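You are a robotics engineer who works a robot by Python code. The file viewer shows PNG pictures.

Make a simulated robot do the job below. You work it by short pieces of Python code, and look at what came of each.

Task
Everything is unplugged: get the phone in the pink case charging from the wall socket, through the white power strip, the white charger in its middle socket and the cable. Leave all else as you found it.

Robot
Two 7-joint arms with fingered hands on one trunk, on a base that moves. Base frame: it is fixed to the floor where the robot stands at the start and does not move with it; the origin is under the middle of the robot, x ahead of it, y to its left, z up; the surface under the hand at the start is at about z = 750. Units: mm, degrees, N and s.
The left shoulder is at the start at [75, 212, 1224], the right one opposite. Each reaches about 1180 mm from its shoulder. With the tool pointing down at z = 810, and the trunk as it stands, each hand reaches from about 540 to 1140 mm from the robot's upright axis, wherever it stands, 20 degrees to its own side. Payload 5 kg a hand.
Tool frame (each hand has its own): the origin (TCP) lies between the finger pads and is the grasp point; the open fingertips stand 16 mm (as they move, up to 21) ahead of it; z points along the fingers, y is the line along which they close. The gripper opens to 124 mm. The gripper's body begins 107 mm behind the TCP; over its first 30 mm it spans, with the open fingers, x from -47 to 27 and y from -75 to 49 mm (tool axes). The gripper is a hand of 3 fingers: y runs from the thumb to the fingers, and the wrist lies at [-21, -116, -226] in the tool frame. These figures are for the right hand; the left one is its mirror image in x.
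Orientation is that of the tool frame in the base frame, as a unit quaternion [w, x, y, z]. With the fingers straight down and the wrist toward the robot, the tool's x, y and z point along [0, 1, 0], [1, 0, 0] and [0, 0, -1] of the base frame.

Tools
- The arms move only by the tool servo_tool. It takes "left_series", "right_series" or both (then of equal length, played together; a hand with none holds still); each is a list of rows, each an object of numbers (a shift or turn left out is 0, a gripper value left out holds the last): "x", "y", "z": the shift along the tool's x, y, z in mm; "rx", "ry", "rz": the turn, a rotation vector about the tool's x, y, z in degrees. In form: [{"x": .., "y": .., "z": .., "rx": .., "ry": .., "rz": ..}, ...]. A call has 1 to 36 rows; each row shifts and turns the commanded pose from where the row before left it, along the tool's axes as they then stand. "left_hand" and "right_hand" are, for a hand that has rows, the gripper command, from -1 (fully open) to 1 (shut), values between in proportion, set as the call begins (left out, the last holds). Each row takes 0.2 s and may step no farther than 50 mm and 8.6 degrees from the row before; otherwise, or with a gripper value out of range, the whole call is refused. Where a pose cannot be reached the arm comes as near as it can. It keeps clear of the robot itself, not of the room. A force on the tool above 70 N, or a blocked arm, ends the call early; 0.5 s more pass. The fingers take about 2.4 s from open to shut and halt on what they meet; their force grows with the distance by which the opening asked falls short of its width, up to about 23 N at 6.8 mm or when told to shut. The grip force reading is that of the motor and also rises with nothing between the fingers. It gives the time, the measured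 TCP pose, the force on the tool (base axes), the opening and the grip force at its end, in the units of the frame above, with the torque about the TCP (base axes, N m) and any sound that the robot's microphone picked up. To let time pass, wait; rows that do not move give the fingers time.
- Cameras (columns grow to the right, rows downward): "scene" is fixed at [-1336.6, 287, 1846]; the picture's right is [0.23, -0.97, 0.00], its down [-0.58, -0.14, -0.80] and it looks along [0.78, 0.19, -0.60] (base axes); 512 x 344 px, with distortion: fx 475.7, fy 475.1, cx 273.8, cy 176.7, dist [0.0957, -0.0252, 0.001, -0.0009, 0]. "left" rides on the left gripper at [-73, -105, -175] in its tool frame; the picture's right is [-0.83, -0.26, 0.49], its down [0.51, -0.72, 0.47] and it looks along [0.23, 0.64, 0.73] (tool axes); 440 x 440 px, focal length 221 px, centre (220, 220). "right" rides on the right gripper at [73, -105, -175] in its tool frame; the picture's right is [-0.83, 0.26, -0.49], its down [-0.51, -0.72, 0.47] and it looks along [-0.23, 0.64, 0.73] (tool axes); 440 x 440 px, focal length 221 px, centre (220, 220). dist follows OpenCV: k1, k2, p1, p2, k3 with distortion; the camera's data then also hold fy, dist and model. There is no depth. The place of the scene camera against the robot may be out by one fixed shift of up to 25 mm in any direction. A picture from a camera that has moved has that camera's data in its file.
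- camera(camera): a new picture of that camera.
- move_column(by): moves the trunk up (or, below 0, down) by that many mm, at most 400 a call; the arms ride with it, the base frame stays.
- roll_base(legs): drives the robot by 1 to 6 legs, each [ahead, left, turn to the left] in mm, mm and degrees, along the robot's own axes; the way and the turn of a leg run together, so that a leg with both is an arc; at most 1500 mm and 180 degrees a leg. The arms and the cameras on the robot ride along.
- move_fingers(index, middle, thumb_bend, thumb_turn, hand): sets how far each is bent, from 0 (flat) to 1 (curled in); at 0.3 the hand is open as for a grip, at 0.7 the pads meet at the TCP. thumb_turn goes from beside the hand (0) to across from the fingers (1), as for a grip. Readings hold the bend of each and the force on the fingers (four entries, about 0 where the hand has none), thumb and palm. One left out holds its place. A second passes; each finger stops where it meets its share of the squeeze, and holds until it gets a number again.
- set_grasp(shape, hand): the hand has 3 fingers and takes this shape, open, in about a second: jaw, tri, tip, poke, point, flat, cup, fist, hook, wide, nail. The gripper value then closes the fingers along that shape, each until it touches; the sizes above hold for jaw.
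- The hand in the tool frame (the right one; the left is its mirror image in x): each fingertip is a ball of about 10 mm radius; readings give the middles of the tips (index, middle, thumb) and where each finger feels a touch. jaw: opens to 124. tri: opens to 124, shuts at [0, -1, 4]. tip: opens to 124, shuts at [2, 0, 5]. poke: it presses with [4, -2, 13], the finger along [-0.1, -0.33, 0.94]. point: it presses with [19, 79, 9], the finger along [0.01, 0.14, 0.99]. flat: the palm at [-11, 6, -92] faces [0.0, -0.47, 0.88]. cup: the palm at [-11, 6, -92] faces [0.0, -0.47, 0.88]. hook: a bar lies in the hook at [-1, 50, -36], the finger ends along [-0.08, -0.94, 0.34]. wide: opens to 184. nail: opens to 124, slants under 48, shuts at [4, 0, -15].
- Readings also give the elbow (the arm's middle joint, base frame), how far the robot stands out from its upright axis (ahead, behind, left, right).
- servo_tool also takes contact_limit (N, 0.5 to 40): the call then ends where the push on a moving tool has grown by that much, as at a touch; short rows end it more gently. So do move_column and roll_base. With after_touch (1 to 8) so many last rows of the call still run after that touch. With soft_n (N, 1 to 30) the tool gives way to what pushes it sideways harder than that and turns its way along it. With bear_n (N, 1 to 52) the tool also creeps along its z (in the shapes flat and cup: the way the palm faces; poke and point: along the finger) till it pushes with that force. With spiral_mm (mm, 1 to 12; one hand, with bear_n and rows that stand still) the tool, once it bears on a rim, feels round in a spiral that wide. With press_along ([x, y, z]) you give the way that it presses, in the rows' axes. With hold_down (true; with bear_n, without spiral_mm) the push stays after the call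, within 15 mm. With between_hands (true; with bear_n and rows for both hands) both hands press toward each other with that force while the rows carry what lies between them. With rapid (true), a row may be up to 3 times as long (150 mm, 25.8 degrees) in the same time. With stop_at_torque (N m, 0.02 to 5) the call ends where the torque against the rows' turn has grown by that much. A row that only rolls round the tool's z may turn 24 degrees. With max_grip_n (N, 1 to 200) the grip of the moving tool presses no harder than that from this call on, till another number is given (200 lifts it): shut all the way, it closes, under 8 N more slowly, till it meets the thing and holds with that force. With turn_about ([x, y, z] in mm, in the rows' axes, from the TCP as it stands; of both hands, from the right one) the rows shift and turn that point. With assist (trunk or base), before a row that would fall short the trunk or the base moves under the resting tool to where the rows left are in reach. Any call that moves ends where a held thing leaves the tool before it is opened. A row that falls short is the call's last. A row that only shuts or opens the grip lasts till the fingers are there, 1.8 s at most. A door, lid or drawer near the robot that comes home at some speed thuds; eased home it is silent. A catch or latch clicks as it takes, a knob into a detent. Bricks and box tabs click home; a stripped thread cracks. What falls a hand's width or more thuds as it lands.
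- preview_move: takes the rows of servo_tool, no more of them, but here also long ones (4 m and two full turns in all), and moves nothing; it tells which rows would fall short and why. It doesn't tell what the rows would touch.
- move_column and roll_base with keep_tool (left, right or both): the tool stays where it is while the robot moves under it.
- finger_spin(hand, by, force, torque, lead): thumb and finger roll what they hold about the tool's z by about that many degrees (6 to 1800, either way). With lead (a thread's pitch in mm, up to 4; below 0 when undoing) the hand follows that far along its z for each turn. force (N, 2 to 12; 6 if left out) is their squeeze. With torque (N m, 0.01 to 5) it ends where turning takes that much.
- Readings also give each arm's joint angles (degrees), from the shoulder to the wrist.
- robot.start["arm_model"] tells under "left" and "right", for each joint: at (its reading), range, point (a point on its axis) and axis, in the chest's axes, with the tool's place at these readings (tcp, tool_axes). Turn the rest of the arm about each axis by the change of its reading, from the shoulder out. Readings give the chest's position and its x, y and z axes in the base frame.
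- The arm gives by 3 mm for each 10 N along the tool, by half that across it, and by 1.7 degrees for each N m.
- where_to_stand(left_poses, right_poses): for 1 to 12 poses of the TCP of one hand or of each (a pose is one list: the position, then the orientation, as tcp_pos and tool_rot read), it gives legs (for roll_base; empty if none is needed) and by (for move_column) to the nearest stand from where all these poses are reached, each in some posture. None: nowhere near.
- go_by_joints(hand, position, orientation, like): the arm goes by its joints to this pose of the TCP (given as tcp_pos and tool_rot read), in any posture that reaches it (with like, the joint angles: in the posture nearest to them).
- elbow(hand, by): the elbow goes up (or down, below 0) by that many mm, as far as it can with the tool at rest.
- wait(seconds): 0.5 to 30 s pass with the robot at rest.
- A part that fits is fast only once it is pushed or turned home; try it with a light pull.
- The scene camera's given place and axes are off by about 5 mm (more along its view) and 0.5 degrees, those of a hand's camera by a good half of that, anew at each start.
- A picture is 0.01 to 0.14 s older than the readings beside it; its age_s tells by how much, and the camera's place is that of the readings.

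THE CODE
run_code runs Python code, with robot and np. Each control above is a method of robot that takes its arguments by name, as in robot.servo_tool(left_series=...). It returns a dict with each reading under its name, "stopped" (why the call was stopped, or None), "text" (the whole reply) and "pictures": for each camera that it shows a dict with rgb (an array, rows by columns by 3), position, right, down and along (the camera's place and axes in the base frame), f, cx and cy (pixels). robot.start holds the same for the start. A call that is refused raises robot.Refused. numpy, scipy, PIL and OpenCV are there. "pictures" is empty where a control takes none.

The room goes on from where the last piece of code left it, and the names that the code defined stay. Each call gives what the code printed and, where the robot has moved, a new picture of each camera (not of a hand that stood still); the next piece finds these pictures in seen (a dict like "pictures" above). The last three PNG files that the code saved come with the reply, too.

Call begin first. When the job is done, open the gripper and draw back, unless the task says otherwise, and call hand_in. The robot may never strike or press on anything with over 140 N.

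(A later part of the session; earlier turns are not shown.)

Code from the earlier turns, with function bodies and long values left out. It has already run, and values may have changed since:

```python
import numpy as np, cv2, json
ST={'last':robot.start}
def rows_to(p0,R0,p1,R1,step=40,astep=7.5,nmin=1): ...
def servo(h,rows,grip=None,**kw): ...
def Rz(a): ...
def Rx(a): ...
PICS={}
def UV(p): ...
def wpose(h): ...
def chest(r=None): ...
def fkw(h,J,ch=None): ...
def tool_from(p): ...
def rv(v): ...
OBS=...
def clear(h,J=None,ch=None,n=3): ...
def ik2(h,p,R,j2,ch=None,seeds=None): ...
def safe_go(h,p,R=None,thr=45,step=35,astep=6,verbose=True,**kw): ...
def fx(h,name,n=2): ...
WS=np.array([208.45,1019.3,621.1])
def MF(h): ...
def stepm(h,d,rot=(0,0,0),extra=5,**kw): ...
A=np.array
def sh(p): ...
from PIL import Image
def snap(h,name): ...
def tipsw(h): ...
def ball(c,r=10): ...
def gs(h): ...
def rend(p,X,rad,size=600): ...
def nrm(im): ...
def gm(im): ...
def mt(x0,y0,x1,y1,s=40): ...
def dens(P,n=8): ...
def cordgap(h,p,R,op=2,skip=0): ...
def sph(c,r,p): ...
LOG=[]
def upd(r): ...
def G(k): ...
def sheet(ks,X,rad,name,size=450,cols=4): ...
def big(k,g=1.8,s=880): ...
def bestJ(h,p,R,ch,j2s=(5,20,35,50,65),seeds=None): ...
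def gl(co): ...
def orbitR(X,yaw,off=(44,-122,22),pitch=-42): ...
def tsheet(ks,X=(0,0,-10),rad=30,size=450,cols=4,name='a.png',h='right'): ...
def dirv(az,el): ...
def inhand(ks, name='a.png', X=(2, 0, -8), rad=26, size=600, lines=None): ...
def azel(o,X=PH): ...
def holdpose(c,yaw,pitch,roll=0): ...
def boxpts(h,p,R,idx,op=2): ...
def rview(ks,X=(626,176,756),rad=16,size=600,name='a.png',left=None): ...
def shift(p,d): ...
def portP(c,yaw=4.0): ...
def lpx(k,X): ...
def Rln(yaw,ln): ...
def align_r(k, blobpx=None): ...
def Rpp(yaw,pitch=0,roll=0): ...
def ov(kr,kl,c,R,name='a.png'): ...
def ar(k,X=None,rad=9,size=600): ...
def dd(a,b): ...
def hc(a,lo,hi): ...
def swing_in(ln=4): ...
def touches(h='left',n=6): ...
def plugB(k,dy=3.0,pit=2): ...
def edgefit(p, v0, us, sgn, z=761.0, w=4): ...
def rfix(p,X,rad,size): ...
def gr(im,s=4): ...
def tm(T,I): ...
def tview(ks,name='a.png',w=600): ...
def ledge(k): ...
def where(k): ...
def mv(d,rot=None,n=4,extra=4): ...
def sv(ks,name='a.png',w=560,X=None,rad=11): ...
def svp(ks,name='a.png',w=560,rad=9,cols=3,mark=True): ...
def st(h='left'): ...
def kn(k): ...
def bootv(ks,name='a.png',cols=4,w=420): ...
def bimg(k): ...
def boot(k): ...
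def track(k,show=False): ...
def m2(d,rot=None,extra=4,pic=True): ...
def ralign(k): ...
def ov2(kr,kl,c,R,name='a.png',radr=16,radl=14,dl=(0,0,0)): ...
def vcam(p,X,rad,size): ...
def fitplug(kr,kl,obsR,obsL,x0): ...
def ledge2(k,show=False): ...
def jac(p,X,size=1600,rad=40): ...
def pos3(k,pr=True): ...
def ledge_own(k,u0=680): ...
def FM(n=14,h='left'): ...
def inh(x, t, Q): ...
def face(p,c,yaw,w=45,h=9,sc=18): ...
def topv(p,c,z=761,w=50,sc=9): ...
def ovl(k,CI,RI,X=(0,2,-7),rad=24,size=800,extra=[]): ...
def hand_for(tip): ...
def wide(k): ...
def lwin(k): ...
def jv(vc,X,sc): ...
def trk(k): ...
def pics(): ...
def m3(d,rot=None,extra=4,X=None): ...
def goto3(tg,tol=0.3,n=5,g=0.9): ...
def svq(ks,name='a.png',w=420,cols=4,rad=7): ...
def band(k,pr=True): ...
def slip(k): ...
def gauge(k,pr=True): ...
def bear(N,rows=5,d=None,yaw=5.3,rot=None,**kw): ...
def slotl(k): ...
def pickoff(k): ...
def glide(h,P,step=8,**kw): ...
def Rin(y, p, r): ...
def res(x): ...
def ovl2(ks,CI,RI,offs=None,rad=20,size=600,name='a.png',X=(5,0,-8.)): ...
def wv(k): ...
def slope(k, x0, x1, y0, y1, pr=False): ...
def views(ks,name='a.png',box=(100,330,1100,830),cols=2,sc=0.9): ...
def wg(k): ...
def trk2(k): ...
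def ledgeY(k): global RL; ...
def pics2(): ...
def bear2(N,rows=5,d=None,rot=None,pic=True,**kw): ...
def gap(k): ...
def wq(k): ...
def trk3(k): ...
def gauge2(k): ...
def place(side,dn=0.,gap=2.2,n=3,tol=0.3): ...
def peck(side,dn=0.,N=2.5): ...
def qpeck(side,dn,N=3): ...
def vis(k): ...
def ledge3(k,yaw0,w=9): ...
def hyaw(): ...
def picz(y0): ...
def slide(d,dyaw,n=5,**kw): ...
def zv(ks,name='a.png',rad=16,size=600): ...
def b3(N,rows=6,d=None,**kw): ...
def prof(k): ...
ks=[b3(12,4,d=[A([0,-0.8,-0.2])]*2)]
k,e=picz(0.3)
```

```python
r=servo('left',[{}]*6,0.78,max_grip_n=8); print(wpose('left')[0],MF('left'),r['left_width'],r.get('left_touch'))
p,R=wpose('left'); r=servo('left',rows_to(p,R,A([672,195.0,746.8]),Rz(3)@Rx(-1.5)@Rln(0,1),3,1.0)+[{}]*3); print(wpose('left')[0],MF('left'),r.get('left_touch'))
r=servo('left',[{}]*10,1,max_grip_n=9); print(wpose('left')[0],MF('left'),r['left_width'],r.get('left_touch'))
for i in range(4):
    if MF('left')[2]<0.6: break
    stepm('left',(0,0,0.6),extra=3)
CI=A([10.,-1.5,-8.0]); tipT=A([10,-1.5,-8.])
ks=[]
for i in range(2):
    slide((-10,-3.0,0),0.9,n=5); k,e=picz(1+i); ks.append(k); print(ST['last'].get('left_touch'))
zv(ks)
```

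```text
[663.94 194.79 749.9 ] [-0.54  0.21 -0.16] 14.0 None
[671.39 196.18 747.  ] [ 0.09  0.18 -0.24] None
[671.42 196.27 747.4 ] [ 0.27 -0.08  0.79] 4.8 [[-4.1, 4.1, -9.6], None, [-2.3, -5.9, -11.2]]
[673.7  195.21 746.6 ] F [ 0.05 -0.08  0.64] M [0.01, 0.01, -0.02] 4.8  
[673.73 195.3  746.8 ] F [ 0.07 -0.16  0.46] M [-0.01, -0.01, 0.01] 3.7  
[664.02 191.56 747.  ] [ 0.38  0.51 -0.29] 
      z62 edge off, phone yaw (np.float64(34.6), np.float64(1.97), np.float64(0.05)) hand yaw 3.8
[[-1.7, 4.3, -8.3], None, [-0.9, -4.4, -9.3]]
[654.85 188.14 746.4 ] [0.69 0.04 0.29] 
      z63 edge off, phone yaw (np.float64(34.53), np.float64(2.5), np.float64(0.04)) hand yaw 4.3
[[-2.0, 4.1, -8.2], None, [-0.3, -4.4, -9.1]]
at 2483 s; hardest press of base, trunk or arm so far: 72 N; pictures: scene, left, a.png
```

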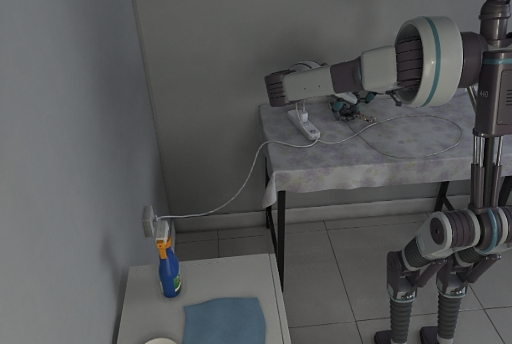

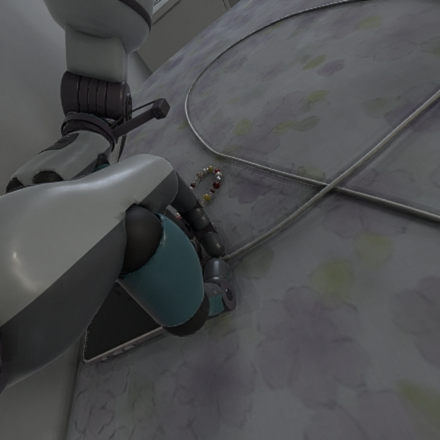

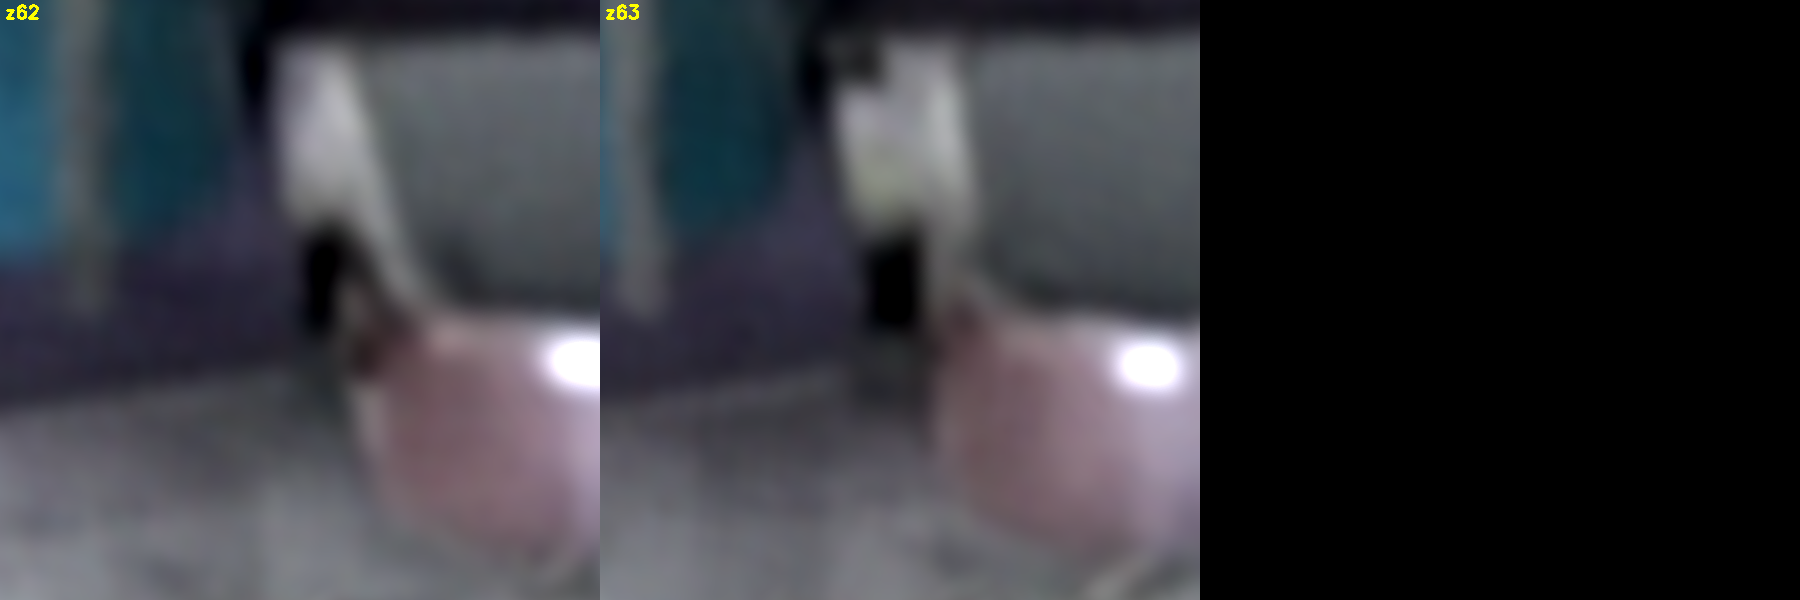

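```python
for i in range(3):
    slide((-9.5,-2.8,0.2),0.6,n=5); k,e=picz(3+0.6*i); print(clear('left'))
r=servo('left',[{}]*7,0.7); print(wpose('left')[0],MF('left'),r['left_width'],r.get('left_touch'))
glide('left',wpose('left')[0]+A([-2,0,16]),step=4); glide('left',wpose('left')[0]+A([-15,0,70]),step=12)
k,e=picz(4); 
Image.fromarray(np.hstack([big(k,1.6),big(k+'l',2.2)])).save('a.png')
```

```text
[645.8  185.32 747.6 ] [0.65 0.22 0.24] 
      z64 edge off, phone yaw (np.float64(34.34), np.float64(3.55), np.float64(0.04)) hand yaw 5.6
[(-2, 'arc', 'fore'), (53, 'phone', 'hand'), (63, 'table', 'hand')]
[636.09 181.88 747.9 ] [-0.06  0.15 -1.29] 
      z65 edge off, phone yaw (np.float64(34.6), np.float64(4.54), np.float64(0.03)) hand yaw 6.0
[(-1, 'arc', 'fore'), (55, 'phone', 'hand'), (65, 'table', 'hand')]
[625.91 179.16 747.8 ] [ 0.54 -0.73 -0.81] 
      z66 edge off, phone yaw (np.float64(34.65), np.float64(5.48), np.float64(0.05)) hand yaw 6.4
[(0, 'arc', 'fore'), (55, 'phone', 'hand'), (65, 'table', 'hand')]
[625.94 179.26 748.1 ] [ 0.    0.09 -0.21] 16.7 None
left [623.59 179.81 763.5 ] [ 0.05 -0.23 -0.09] 16.7 
left [608.05 179.62 833.9 ] [-0.36  0.01  0.34] 16.7 
      z67 edge off, phone yaw (np.float64(33.51), np.float64(5.28), np.float64(0.04)) hand yaw 6.4
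at 2494 s; hardest press of base, trunk or arm so far: 72 N; pictures: scene, left, a.png
```

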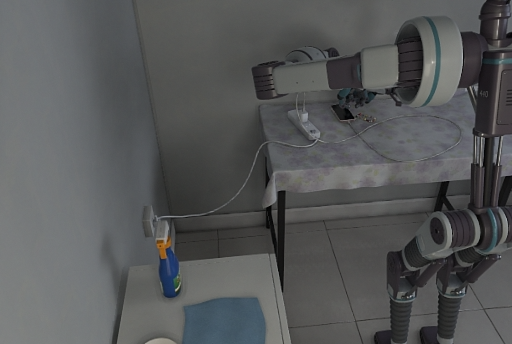

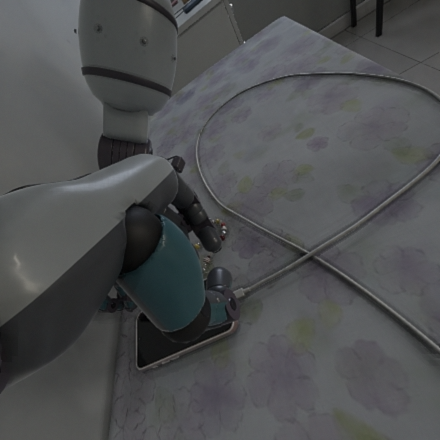

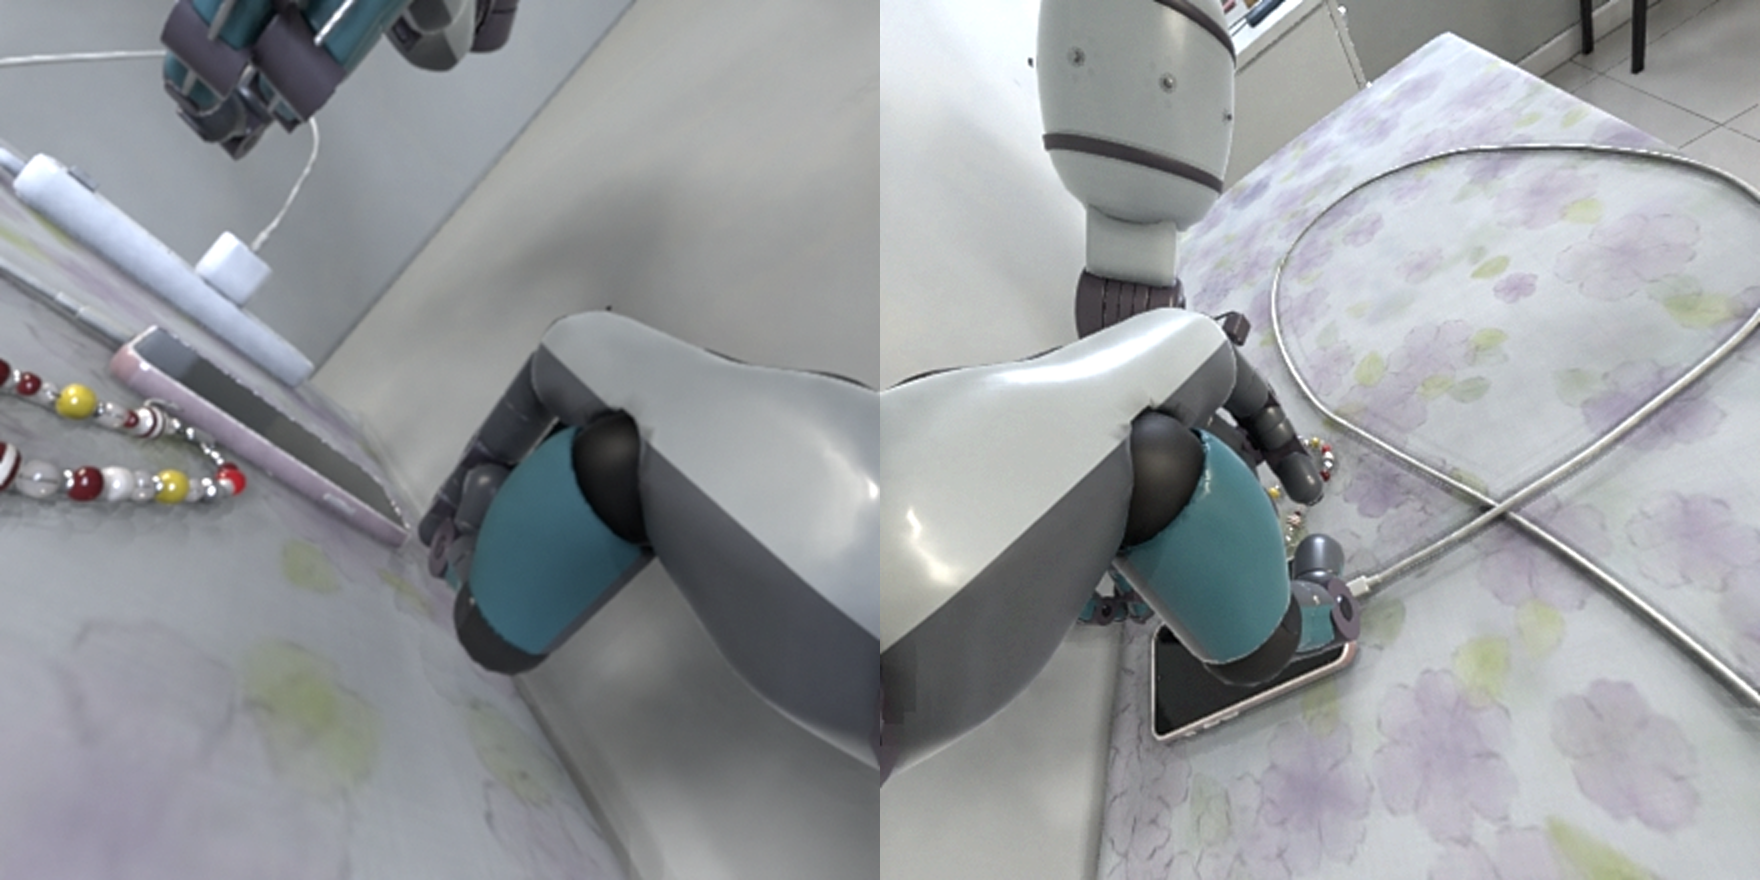

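```python
out=[]
for k,p in PICS.items():
    if k[0] in 'myz' and k[1:].rstrip('l').isdigit() and len(out)>200: continue
    try: out.append('%s:%s%s'%(k,p['hand'][0],UV(p['position']).round().astype(int).tolist()))
    except Exception as e: out.append(k)
print(len(out)); print(' '.join(o.replace(' ','') for o in out[:330]))
```

```text
380
l1 s1:l[458,533,948] l2 l3 r1:r[598,27,820] r2:r[598,24,803] r3:r[598,24,803] p1:l[264,378,1006] p2:l[278,380,1024] p3:l[360,404,1051] q1:r[598,23,798] q2:r[599,25,798] q3:r[599,25,797] f1:l[546,169,1026] c1:r[457,195,945] c2:r[418,208,988] g1:r[600,-255,1035] g2:r[515,-288,1041] g3:r[530,-79,1032] g4:r[603,-9,1046] g5:r[455,133,1025] n0:r[598,24,802] n1:r[454,134,1029] n2:r[455,134,1026] n3:r[456,135,1029] n4:r[456,135,1027] n5:r[455,136,1029] n6:r[455,135,1027] n7:r[455,135,1028] n8:r[455,135,1026] h1:r[352,-38,919] h2:r[397,-222,934] h3:l[412,188,907] h4:l[385,119,936] t1:r[505,145,928] t2:r[506,146,928] t3:r[504,145,893] t4:r[504,148,891] t5:r[506,148,892] k0:l[392,484,1127] kr:r[500,266,1012] k1:l[414,492,908] k2:l[433,612,914] t6:r[504,270,978] t7:r[505,271,980] kr2:r[505,271,969] k3:l[432,611,914] k4:l[420,493,905] k5:l[419,492,906] kr3:r[505,271,963] k6:l[419,492,907] kr4:r[505,270,964] k7:l[425,493,871] k8:l[402,381,882] k9:l[519,598,880] kr5:r[504,274,967] k10:l[519,596,879] kr6:r[504,274,966] k11:l[518,596,879] kr7:r[504,275,962] k12:l[517,595,879] kr8:r[503,273,958] k13:l[518,596,879] k14:l[419,510,885] k15:l[403,381,881] kr9:r[503,274,961] m0:l[522,600,882] m1:r[598,24,802] m2:r[598,24,802] m3:r[598,24,802] m4:r[598,24,802] m9:r[598,24,802] k16:l[521,601,883] kr10:r[504,275,945] k17:l[522,600,881] kr11:r[513,143,1043] k18:l[418,506,883] t8:r[417,387,982] t9:r[418,391,983] k19:l[418,506,883] m5:r[598,24,802] m8:r[598,24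,802] m11:r[598,24,802] a1:r[418,373,1009] a2:l[390,517,964] s2:l[458,533,948] b1:l[544,-204,921] b2:l[545,-203,923] d0:r[294,319,1192] d1:l[55,555,784] d2:l[120,539,685] d3:l[133,576,492] d4:l[152,496,495] d5:l[111,520,419] d6:l[178,521,402] d7:l[124,583,553] d7r:r[284,345,1115] d8:l[171,644,1053] d8r:r[285,344,1406] s3 e1:r[32,475,842] e1b:r[32,475,842] e2:r[136,532,818] e3:r[47,580,772] e4:r[105,665,809] e5:r[105,665,809] e6:r[106,666,808] e7:r[106,666,808] e8:r[106,666,808] e8l:l[313,681,1013] s4 u1:l[216,886,907] u2:l[212,944,895] e9:r[107,666,808] w1:l[211,877,978] w1r:r[86,768,698] w2:l[211,877,978] w2r:r[218,759,755] w3:l[212,877,978] w3r:r[217,723,669] w4:l[211,877,978] w5:l[211,877,978] w6:l[211,877,978] x0:l[219,885,921] x1:r[645,12,814] x1r:r[99,770,699] y1l:l[522,265,937] y1r:r[111,791,693] y2l:l[525,263,925] y2r:r[111,802,690] y3l:l[220,907,891] y3r:r[112,806,691] y4l:l[220,907,891] y4r:r[114,807,692] y5l:l[220,907,891] y5r:r[113,802,692] y6l:l[220,908,891] y6r:r[109,806,717] y7l:l[220,908,891] y7r:r[113,826,745] y8l:l[220,907,891] y9l:l[522,265,926] y10l:l[534,264,930] y11l:l[538,265,930] y11r:r[113,831,724] y12l:l[539,265,930] y12r:r[112,833,723] y13l:l[541,267,930] y13r:r[110,837,724] y14l:l[542,267,930] y14r:r[112,796,726] y15l:l[547,257,934] y15r:r[120,802,714] y16l:l[546,247,938] y16r:r[120,800,713] y17l:l[545,266,929] y17r:r[116,805,707] y18l:l[544,274,925] y18r:r[106,759,711] z1l:l[565,277,929] z1r:r[454,-193,1073] z2l:l[574,282,932] z3l:l[584,287,930] z4l:l[590,293,931] t10:l[492,529,1027] t11:l[495,531,1020] t12:l[494,528,1022] z5l:l[597,298,930] t13:l[498,512,1034] t14:l[498,512,1026] t15:l[498,512,1026] z6l:l[601,304,931] z7l:l[610,303,930] z8l:l[610,302,932] c0:r[456,181,978] c3:r[386,225,982] c4:r[389,84,1104] ea0:r[617,-69,961] ea1:r[594,-57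,965] t16:r[611,-151,933] t17:r[611,-153,928] t18:r[610,-153,927] ea2:r[609,-152,921] ea3:r[609,-154,942] g1l:l[485,226,1004] g1r:r[565,-123,1066] g2l:l[371,31,1021] g2r:r[565,-123,1066] t19:l[383,32,990] t20:l[386,35,993] g3r:r[565,-123,1066] g4l:l[386,35,993] g4r:r[564,-123,1066] g5l:l[384,35,1005] g5r:r[565,-123,1066] g6l:l[384,35,1005] g6r:r[585,-129,1089] g7l:l[436,176,1103] g7r:r[520,-250,1157] g8l:l[436,177,1103] g8r:r[518,-162,994] g9l:l[436,177,1103] g9r:r[522,-120,1003] g10l:l[436,177,1103] g10r:r[521,-121,1006] g11l:l[436,176,1103] g11r:r[520,-120,1007] g12l:l[391,241,1150] g12r:r[521,-121,1007] h1l:l[464,573,1032] h2l:l[521,611,928] h3l0:l[576,623,928] h3l1:l[462,575,930] h3l2:l[421,517,925] h4l:l[545,616,917] h5l:l[545,616,917] h6l:l[457,571,905] h7l:l[457,571,905] h8l:l[548,617,912] h9l0:l[549,618,913] h9l1:l[549,618,912] h9l2:l[549,618,912] h9l3:l[549,618,912] h9l4:l[549,618,912] h9l5:l[549,618,912] h9l6:l[549,618,912] h10l:l[549,618,912] h11l:l[549,618,912] h12l:l[549,618,913] h13l:l[549,618,913] h14l:l[449,561,905] h15l:l[549,619,912] h16l:l[549,618,911] h17l:l[549,618,911] h18l:l[549,618,911] h19l:l[548,618,911] h20l:l[459,571,903] h21l:l[456,571,904] h22l:l[457,570,904] h23l:l[548,614,888] h24l:l[546,612,890] h24r:r[500,289,966] h25l:l[548,615,888] h26l:l[548,615,889] h26r:r[500,296,974] h27l:l[548,615,889] h27r:r[503,304,972] h28l:l[548,615,889] h28r:r[503,304,972] h29l:l[548,615,889] h29r:r[503,304,972] h30l:l[548,615,889] h30r:r[504,266,990] i0:l[568,629,902] i1:l[486,600,898] i2:l[435,546,902] i3r:r[524,63,1146] i4:l[487,638,967] t21:l[485,596,949] i5:l[485,596,949] i6:l[458,532,949] i6r:r[523,64,1146] i7l:l[458,533,949] i7r:r[517,217,992] q0:l[458,533,949] q0r:r[514,246,978] q1r:r[510,261,974] q2r:r[510,261,974] q3r:r[510,261,973] q4:r[597,24,799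] q4r:r[508,260,968] q5:l[458,533,948] q5r:r[511,259,961] q6:l[458,533,948] q6r:r[519,228,987] s0:l[458,533,948] s0r:r[382,361,990] s1r:r[382,360,987] s2r:r[408,316,1048] s3l:l[449,577,970] s3r:r[439,228,1118] v1:r[379,117,1165] v2:r[382,-157,1145] v3:l[375,166,1164] c0l:l[380,282,1157] t22:r[458,194,939] t23:r[458,196,930] c1l:l[380,282,1156] c4l:l[378,330,1174] b0:l[574,-177,964] b0r:r[418,-392,1156] t24:l[539,-206,933] t25:l[545,-202,931] b3:l[543,-205,938] b4:l[386,135,963] b4r:r[417,-392,1156] b5:l[507,279,939] b5r:r[418,-392,1156] r0:r[588,40,847] r0l:l[507,279,938] r1l:l[523,274,928] r4:r[598,24,803] r5:r[598,24,803] r5l:l[522,276,922] b6:l[514,264,967] r6:r[598,24,803] b7:l[451,168,961] r7:r[598,24,803] b8:l[497,258,962] r8:r[598,24,803] b9:l[463,238,959] b10:l[474,237,957] t26:l[455,220,941] t27:l[458,220,936] t28:l[458,223,936] b11:l[457,223,925] b12:l[457,223,924] r9:r[599,25,804] r9l:l[540,279,933] b13:l[453,214,924] b14:l[454,216,924] b15:l[454,216,924] r10:r[599,24,804] r10l:l[534,279,928] r11:r[599,24,804] r11l:l[541,278,927] r12:r[599,24,804] r12l:l[557,285,926] r12b:r[599,24,804] b16:l[458,219,935]
at 2494 s; hardest press of base, trunk or arm so far: 72 N; pictures: none, as the robot has not moved
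```

```python
ims=[]
for k in ['y16r','y17r','y18r','w3r','q6','s3l']:
    im=cv2.resize(nrm(PICS[k]['rgb'].astype(np.float32)),(600,600),interpolation=cv2.INTER_CUBIC); cv2.putText(im,k,(5,22),0,0.8,(255,255,0),2); ims.append(im)
Image.fromarray(np.vstack([np.hstack(ims[:3]),np.hstack(ims[3:])])).save('a.png')
for k in ['y16r','y17r','y18r','w3r','x0','w6','q6','s3l','s0r','s1r','q5r','h29r']: print(k,tool_from(G(k))[0].round(1),tool_from(G(k))[1].T.round(2).tolist())
sheet(['y17r','y18r','w3r','x1r'],WS,60,'b.png',size=450,cols=4)
```

```text
y16r [210.3 975.6 621.3] [[0.2, -0.01, 0.98], [0.98, -0.0, -0.2], [0.0, 1.0, 0.0]]
y17r [205.9 979.9 615.6] [[0.2, -0.01, 0.98], [0.98, -0.0, -0.2], [0.01, 1.0, 0.01]]
y18r [193.5 935.4 619.5] [[0.2, -0.0, 0.98], [0.98, 0.01, -0.2], [-0.0, 1.0, 0.01]]
w3r [195.3 935.7 629.8] [[0.91, -0.18, 0.38], [0.42, 0.39, -0.82], [-0.0, 0.9, 0.43]]
x0 [ 98.7 899.7 741.3] [[-0.65, -0.76, -0.03], [-0.76, 0.65, -0.02], [0.04, 0.01, -1.0]]
w6 [ 88.6 856.2 800.2] [[-0.49, -0.87, 0.03], [-0.87, 0.49, -0.05], [0.03, -0.06, -1.0]]
q6 [584.7 425.6 807.8] [[-0.07, 0.42, -0.9], [0.99, 0.17, -0.0], [0.15, -0.89, -0.43]]
s3l [575.9 470.9 830.1] [[-0.07, 0.42, -0.9], [0.99, 0.17, -0.0], [0.15, -0.89, -0.43]]
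s0r [483.4 400.3 803.3] [[-0.12, 0.86, 0.5], [0.99, 0.14, -0.0], [-0.07, 0.5, -0.86]]
s1r [483.4 398.5 798.7] [[-0.12, 0.86, 0.5], [0.99, 0.14, -0.0], [-0.07, 0.5, -0.86]]
q5r [586.8 413.2 828.2] [[0.01, 0.33, 0.94], [0.99, 0.15, -0.06], [-0.16, 0.93, -0.33]]
h29r [586.9 447.8 832.5] [[0.11, 0.33, 0.94], [0.99, 0.03, -0.13], [-0.07, 0.94, -0.33]]
at 2494 s; hardest press of base, trunk or arm so far: 72 N; pictures: a.png, b.png
```

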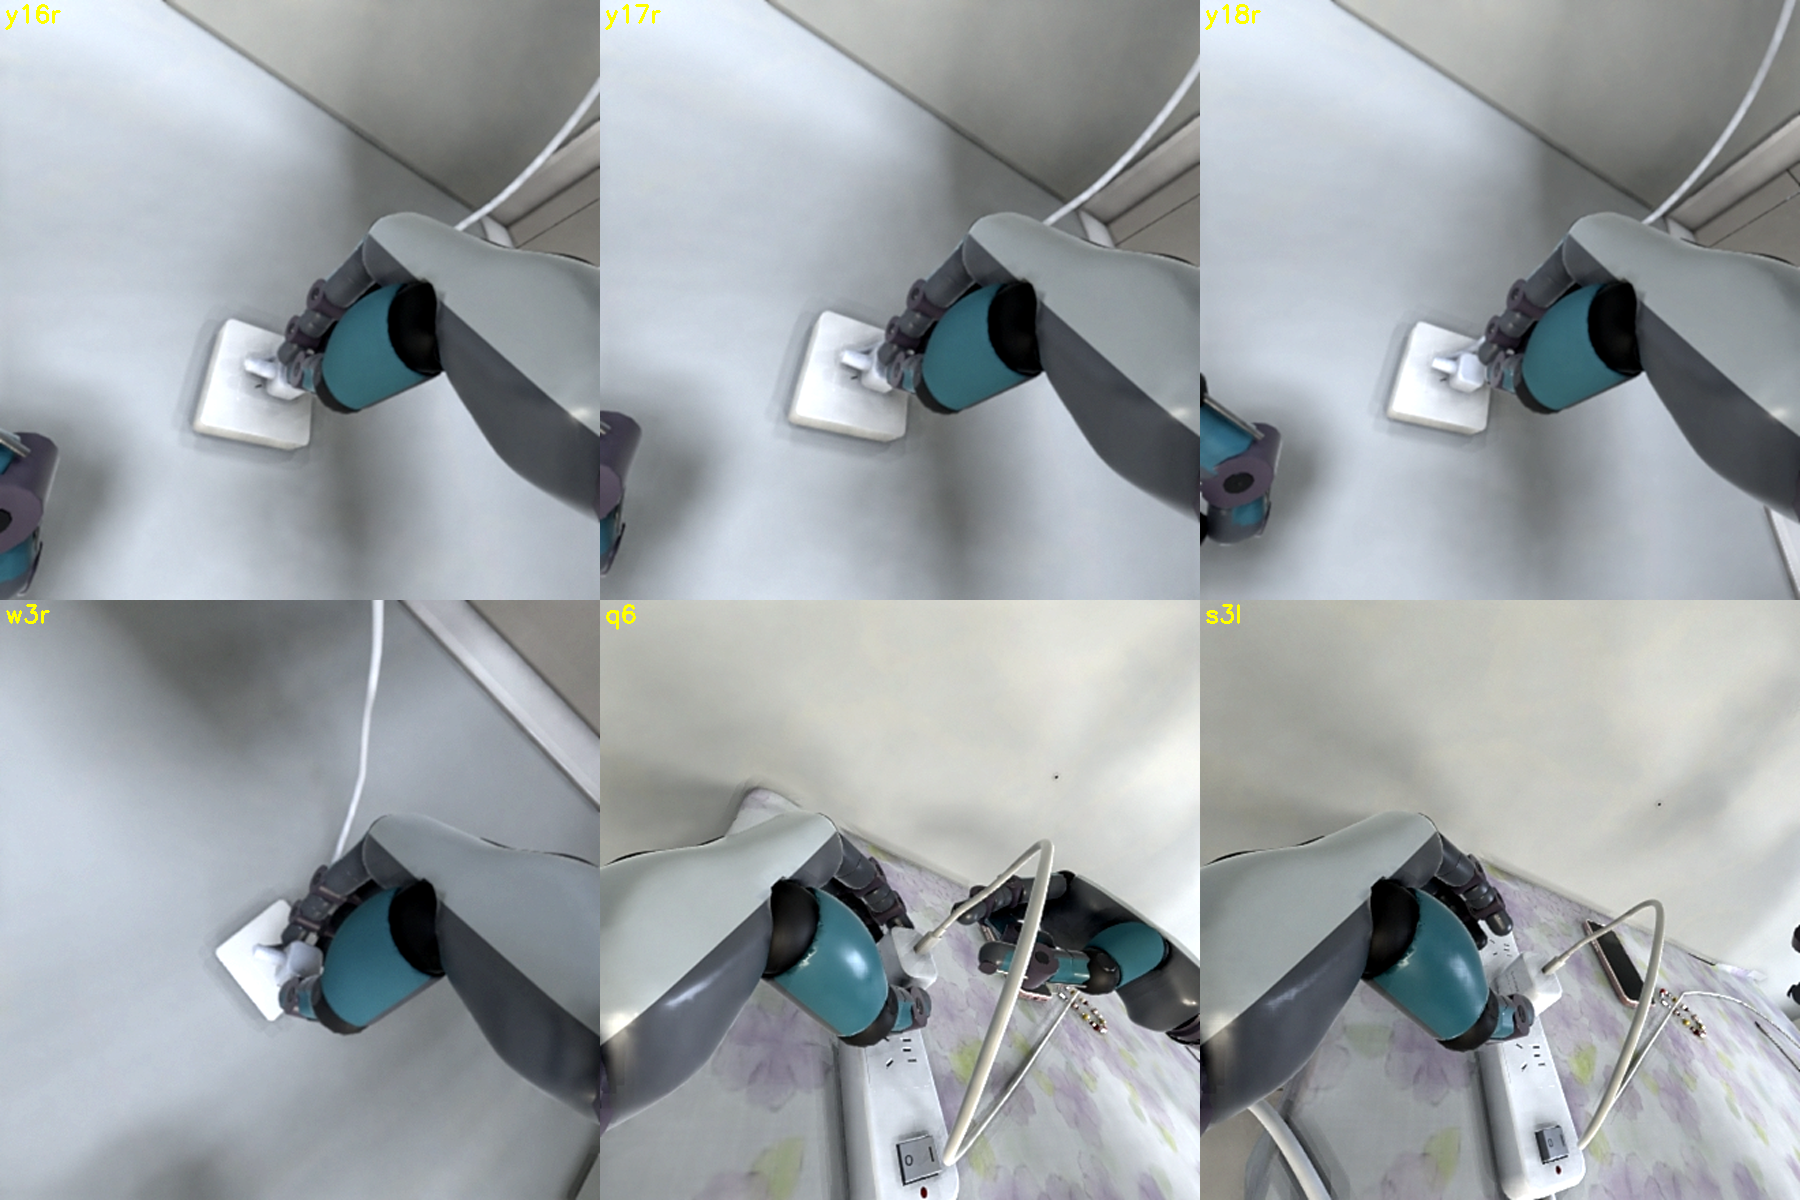

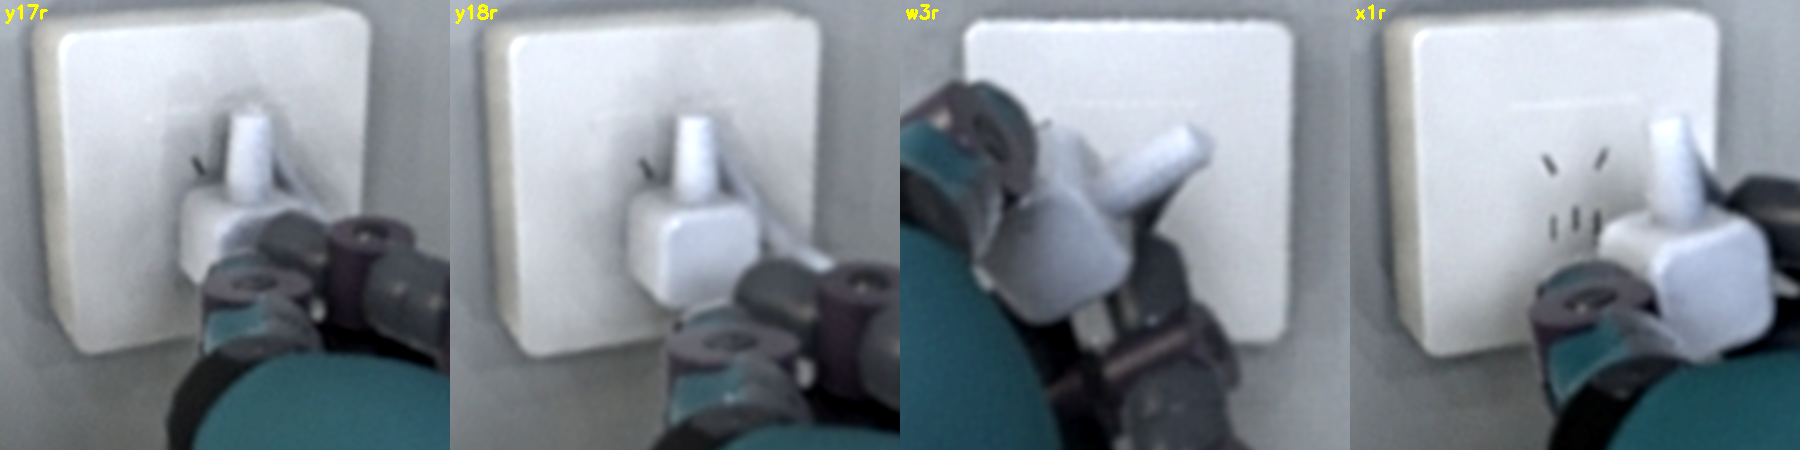

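```python
OBS['phone']=([630,138,750],[792,235,762])
safe_go('left',(590,180,960),thr=-15)
safe_go('left',(470,260,1080),thr=15)
ch=chest(); c,C=ch
def Rwall(roll):
    R0=np.c_[[1.,0,0],[0,0,-1.],[0,1.,0]]; return rv(A([0,roll,0.]))@R0
for dz in [0,-150,-300]:
    ch2=(c+A([0,0,dz]),C)
    for roll in [-40,-20,0,20,40,70]:
        for j2 in (30,70):
            J,e,a=ik2('left',A([208.5,980,621.]),Rwall(roll),j2,ch2,seeds=[[20,j2,40,60,0,0,0],[20,j2,-40,60,90,0,0],[20,j2,80,60,-90,0,0]])
            if e<1 and a<1: print(dz,roll,j2,J.round(),[x for x in clear('left',J,ch2,5) if x[1]!='lwall'][:3],fkw('left',J,ch2)[2][3].round())
```

```text
left uvz [593.15 179.72 960.2 ] F [-0.42 -0.27 -1.  ] M [0.02, 0.03, 0.0] w 16.7 g 0.3 stop: None
    err [ 3.15 -0.28  0.2 ] [0.   0.   0.11] J [87.5, 57.2, -74.2, 104.5, 103.8, -60.6, -45.0] elbow [ 267.78  592.95 1197.4 ]
    clear [(172, 'arc', 'hand'), (174, 'bwall', 'fore'), (254, 'charger', 'hand')] worst arm 129 arm-arm (222, 'hand', 'hand')
left uvz [ 468.04  258.15 1079.5 ] F [ 0.92  0.19 -0.7 ] M [0.03, 0.02, 0.02] w 16.7 g 0.1 stop: None
    err [-1.96 -1.85 -0.5 ] [-0.03 -0.23 -0.11] J [90.3, 76.4, -67.3, 122.4, 113.4, -65.9, -42.9] elbow [ 140.69  665.18 1265.8 ]
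    clear [(227, 'arc', 'hand'), (301, 'bwall', 'fore'), (306, 'lwall', 'elbow')] worst arm 220 arm-arm (299, 'upper', 'upper')
0 -40 30 [ -1.  30.  33.  66. -31. -19. -54.] [(-50, 'mains', 'hand'), (76, 'cab', 'fore'), (100, 'flap', 'fore')] [-123.  465.  918.]
0 -40 70 [  5.  70. -45.  66. -27. -45.  21.] [(-50, 'mains', 'hand'), (102, 'flap', 'fore'), (181, 'table', 'fore')] [ -25.  650. 1116.]
0 -20 30 [  2.  30.  33.  67. -19. -33. -84.] [(-60, 'mains', 'fore'), (73, 'flap', 'fore'), (96, 'cab', 'fore')] [-98. 465. 911.]
0 -20 70 [  8.  70. -44.  67.  -6. -45. -13.] [(-61, 'mains', 'fore'), (83, 'flap', 'fore'), (160, 'table', 'fore')] [ -15.  650. 1116.]
0 0 30 [   8.   30.   32.   64.  -22.  -46. -101.] [(-62, 'mains', 'fore'), (48, 'flap', 'fore'), (118, 'cab', 'elbow')] [-61. 465. 903.]
0 0 70 [ 21.  70. -57.  64.  12. -50. -40.] [(-62, 'mains', 'fore'), (73, 'flap', 'fore'), (142, 'table', 'fore')] [  20.  648. 1112.]
0 20 30 [  14.   30.   31.   58.  -30.  -56. -113.] [(-62, 'mains', 'fore'), (20, 'flap', 'fore'), (96, 'table', 'fore')] [-16. 464. 898.]
0 20 70 [ 44.  68. -88.  58.  30. -56. -57.] [(-62, 'mains', 'fore'), (60, 'flap', 'fore'), (125, 'table', 'fore')] [  87.  639. 1110.]
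0 40 30 [  21.   30.   29.   48.  -42.  -63. -123.] [(-62, 'mains', 'fore'), (-5, 'flap', 'fore'), (71, 'table', 'fore')] [ 34. 464. 899.]
0 40 70 [ 47.  62. -90.  48.  37. -65. -79.] [(-62, 'mains', 'fore'), (49, 'flap', 'fore'), (107, 'table', 'fore')] [ 114.  614. 1073.]
0 70 30 [38. 30. 42. 21. 99. 66. 50.] [(-62, 'mains', 'fore'), (-40, 'flap', 'fore'), (26, 'table', 'fore')] [143. 469. 927.]
0 70 70 [ 35.  41. -23.  22. 163.  76.  58.] [(-62, 'mains', 'fore'), (-18, 'flap', 'fore'), (49, 'table', 'fore')] [122. 514. 954.]
-150 -40 30 [-10.  30.  43.  88.  -5. -33. -79.] [(-50, 'mains', 'hand'), (28, 'cab', 'fore'), (102, 'flap', 'fore')] [-181.  469.  795.]
-150 -40 70 [-44.  70.  18.  88. -19. -45.  -1.] [(-50, 'mains', 'hand'), (102, 'flap', 'fore'), (126, 'cab', 'fore')] [-124.  662. 1058.]
-150 -20 30 [  -5.   30.   43.   88.   -5.  -48. -100.] [(-60, 'mains', 'fore'), (45, 'cab', 'fore'), (77, 'flap', 'fore')] [-147.  469.  779.]
-150 -20 70 [-39.  70.  17.  88.   1. -50. -35.] [(-61, 'mains', 'fore'), (83, 'flap', 'fore'), (138, 'cab', 'fore')] [-114.  662. 1046.]
-150 0 30 [   1.   30.   41.   86.  -11.  -61. -115.] [(-62, 'mains', 'fore'), (51, 'flap', 'fore'), (67, 'cab', 'elbow')] [-107.  468.  766.]
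-150 0 70 [-28.  70.  11.  86.  12. -61. -61.] [(-62, 'mains', 'fore'), (73, 'flap', 'fore'), (142, 'table', 'fore')] [ -94.  660. 1024.]
-150 20 30 [   7.   30.   39.   81.  -21.  -70. -128.] [(-62, 'mains', 'fore'), (27, 'flap', 'fore'), (88, 'cab', 'elbow')] [-68. 468. 756.]
-150 20 70 [-14.  70.  -0.  81.  17. -73. -80.] [(-62, 'mains', 'fore'), (62, 'flap', 'fore'), (133, 'table', 'fore')] [-64. 658. 999.]
-150 40 30 [  12.   30.   36.   75.  -33.  -77. -140.] [(-62, 'mains', 'fore'), (4, 'flap', 'fore'), (83, 'table', 'fore')] [-33. 467. 751.]
-150 40 70 [  1.  70. -16.  75.  18. -83. -96.] [(-62, 'mains', 'fore'), (55, 'flap', 'fore'), (122, 'table', 'fore')] [-26. 655. 980.]
-150 70 30 [ 17.  30.  32.  65. 128.  83.  25.] [(-62, 'mains', 'fore'), (-9, 'flap', 'fore'), (65, 'table', 'fore')] [  7. 465. 748.]
-150 70 70 [  9.  50.   2.  65. 163.  96.  44.] [(-62, 'mains', 'fore'), (23, 'flap', 'fore'), (73, 'cab', 'elbow')] [-25. 576. 847.]
-300 -40 30 [-10.  30.  55. 103.  10. -48. -97.] [(-50, 'mains', 'hand'), (24, 'cab', 'fore'), (102, 'flap', 'fore')] [-184.  473.  649.]
-300 -40 70 [-65.  61.  52. 103.  -3. -45. -24.] [(-50, 'mains', 'hand'), (44, 'cab', 'fore'), (102, 'flap', 'fore')] [-202.  642.  967.]
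-300 -20 30 [  -2.   30.   54.  102.    4.  -63. -115.] [(-60, 'mains', 'fore'), (49, 'cab', 'fore'), (77, 'flap', 'fore')] [-135.  473.  628.]
-300 -20 70 [-65.  65.  54. 102.  13. -54. -49.] [(-61, 'mains', 'fore'), (69, 'cab', 'fore'), (83, 'flap', 'fore')] [-174.  654.  970.]
-300 0 30 [   5.   30.   52.  100.   -7.  -75. -131.] [(-62, 'mains', 'fore'), (50, 'flap', 'fore'), (72, 'cab', 'elbow')] [-89. 472. 614.]
-300 0 70 [-65.  70.  54. 100.  22. -66. -68.] [(-62, 'mains', 'fore'), (73, 'flap', 'fore'), (89, 'cab', 'fore')] [-135.  668.  973.]
-300 20 30 [  10.   30.   49.   96.  -19.  -82. -144.] [(-62, 'mains', 'fore'), (24, 'flap', 'fore'), (95, 'cab', 'elbow')] [-52. 471. 606.]
-300 20 70 [-45.  70.  40.  96.  22. -81. -90.] [(-62, 'mains', 'fore'), (46, 'cab', 'elbow'), (64, 'flap', 'fore')] [-118.  666.  921.]
-300 40 30 [ 100.   18.  121.   92. -163.   -0. -141.] [(-72, 'arc', 'elbow'), (-62, 'mains', 'fore'), (-25, 'flap', 'fore')] [435. 389. 906.]
-300 40 70 [ -29.   70.   26.   92.   17.  -93. -107.] [(-62, 'mains', 'fore'), (30, 'cab', 'elbow'), (59, 'flap', 'fore')] [-92. 664. 883.]
-300 70 30 [ 15.  30.  41.  84. 129.  89.   6.] [(-62, 'mains', 'fore'), (-6, 'flap', 'fore'), (73, 'table', 'fore')] [-11. 468. 601.]
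-300 70 70 [ -3.  54.  20.  84. 163. 106.  31.] [(-62, 'mains', 'fore'), (14, 'cab', 'elbow'), (35, 'flap', 'fore')] [-79. 601. 739.]
at 2499 s; hardest press of base, trunk or arm so far: 72 N; pictures: scene, left
```

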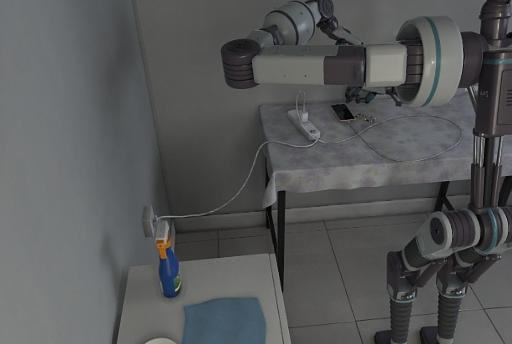

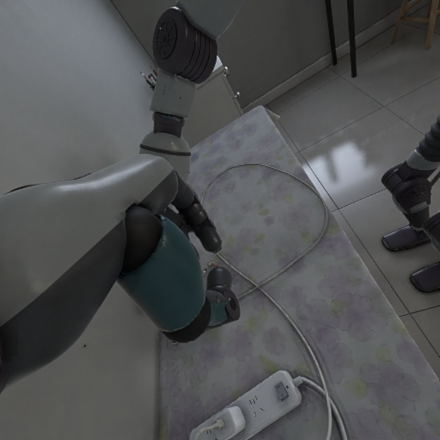

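```python
pR,RR=wpose('right')
safe_go('right',pR+A([-25,0,45]),thr=15,step=12)
safe_go('right',pR+A([-60,255,35]),thr=15,step=20)
fx('right','aa0',5); print(UV(G('aa0')['position']))
Image.fromarray(np.hstack([big('aa0',1.4),nrm(rend(G('aa0'),(585,420,812),45,880)[0])])).save('a.png')
```

```text
right uvz [763.73 142.1  822.6 ] F [-0.73  0.06 -0.4 ] M [0.02, 0.02, 0.0] w 39.4 g 0.0 stop: None
    err [-2.12 -0.05  1.9 ] [-0.05 -0.2  -0.09] J [94.3, 17.6, -117.5, 59.6, 39.6, 40.7, 31.3] elbow [ 447.13 -328.24 1155.4 ]
    clear [(49, 'bwall', 'hand'), (80, 'table', 'cam'), (112, 'phone', 'hand')] worst arm 37 arm-arm (299, 'upper', 'upper')
right uvz [731.82 397.97 810.9 ] F [-0.31  0.33  0.  ] M [0.03, 0.04, -0.01] w 39.4 g 0.1 stop: None
    err [0.97 0.82 0.2 ] [0.03 0.16 0.19] J [87.2, -6.2, -110.6, 41.6, 36.4, 31.5, 33.4] elbow [ 430.83 -129.92 1099.3 ]
    clear [(59, 'phone', 'cam'), (67, 'table', 'cam'), (74, 'strip', 'hand')] worst arm 58 arm-arm (230, 'hand', 'fore')
[610.77 219.64 844.54]
at 2511 s; hardest press of base, trunk or arm so far: 72 N; pictures: scene, right, a.png
```

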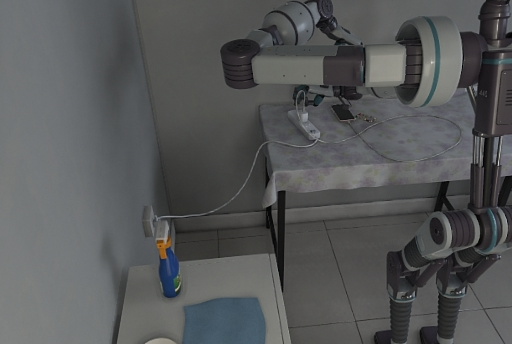

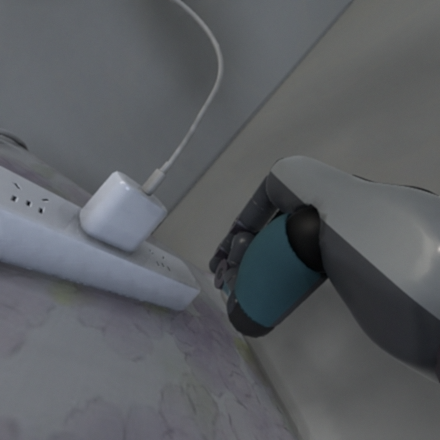

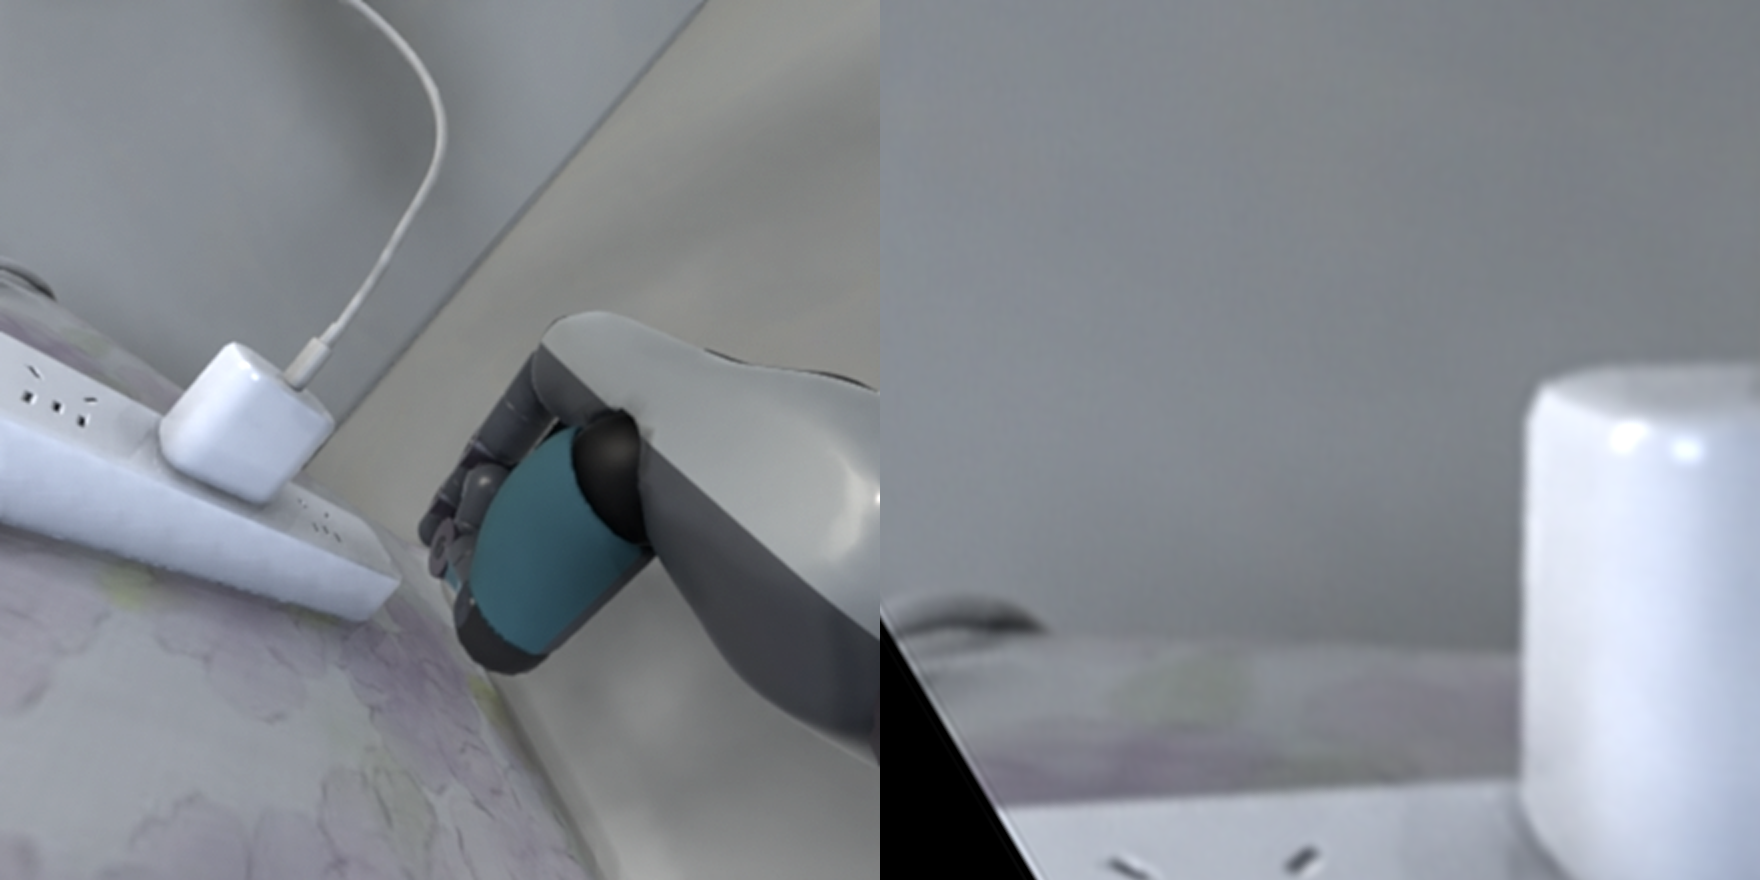

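```python
fx('left','aa1',4)
ims=[]
for k in ['s1','s3l','aa1']:
    try: im=topv(G(k),(590,420),780,170,2).copy()
    except Exception as e: print(k,e); continue
    cv2.putText(im,k,(5,22),0,0.8,(255,255,0),2)
    for x in range(-150,151,50): cv2.line(im,(340+2*x,0),(340+2*x,10),(255,0,0),1); cv2.line(im,(0,340+2*x),(10,340+2*x),(255,0,0),1)
    ims.append(im)
Image.fromarray(np.hstack(ims)).save('a.png')
sc=robot.camera(camera='scene')['pictures']['scene']['rgb']; s0=robot.start['pictures']['scene']['rgb']
Image.fromarray(np.hstack([cv2.resize(nrm(x[80:200,240:420].astype(np.float32)),None,fx=5,fy=5,interpolation=cv2.INTER_CUBIC) for x in (s0,sc)])).save('b.png')
Image.fromarray(nrm(rend(G('aa0'),(632,395,812),45,880)[0])).save('c.png')
```

```text
at 2511 s; hardest press of base, trunk or arm so far: 72 N; pictures: b.png, c.png
```

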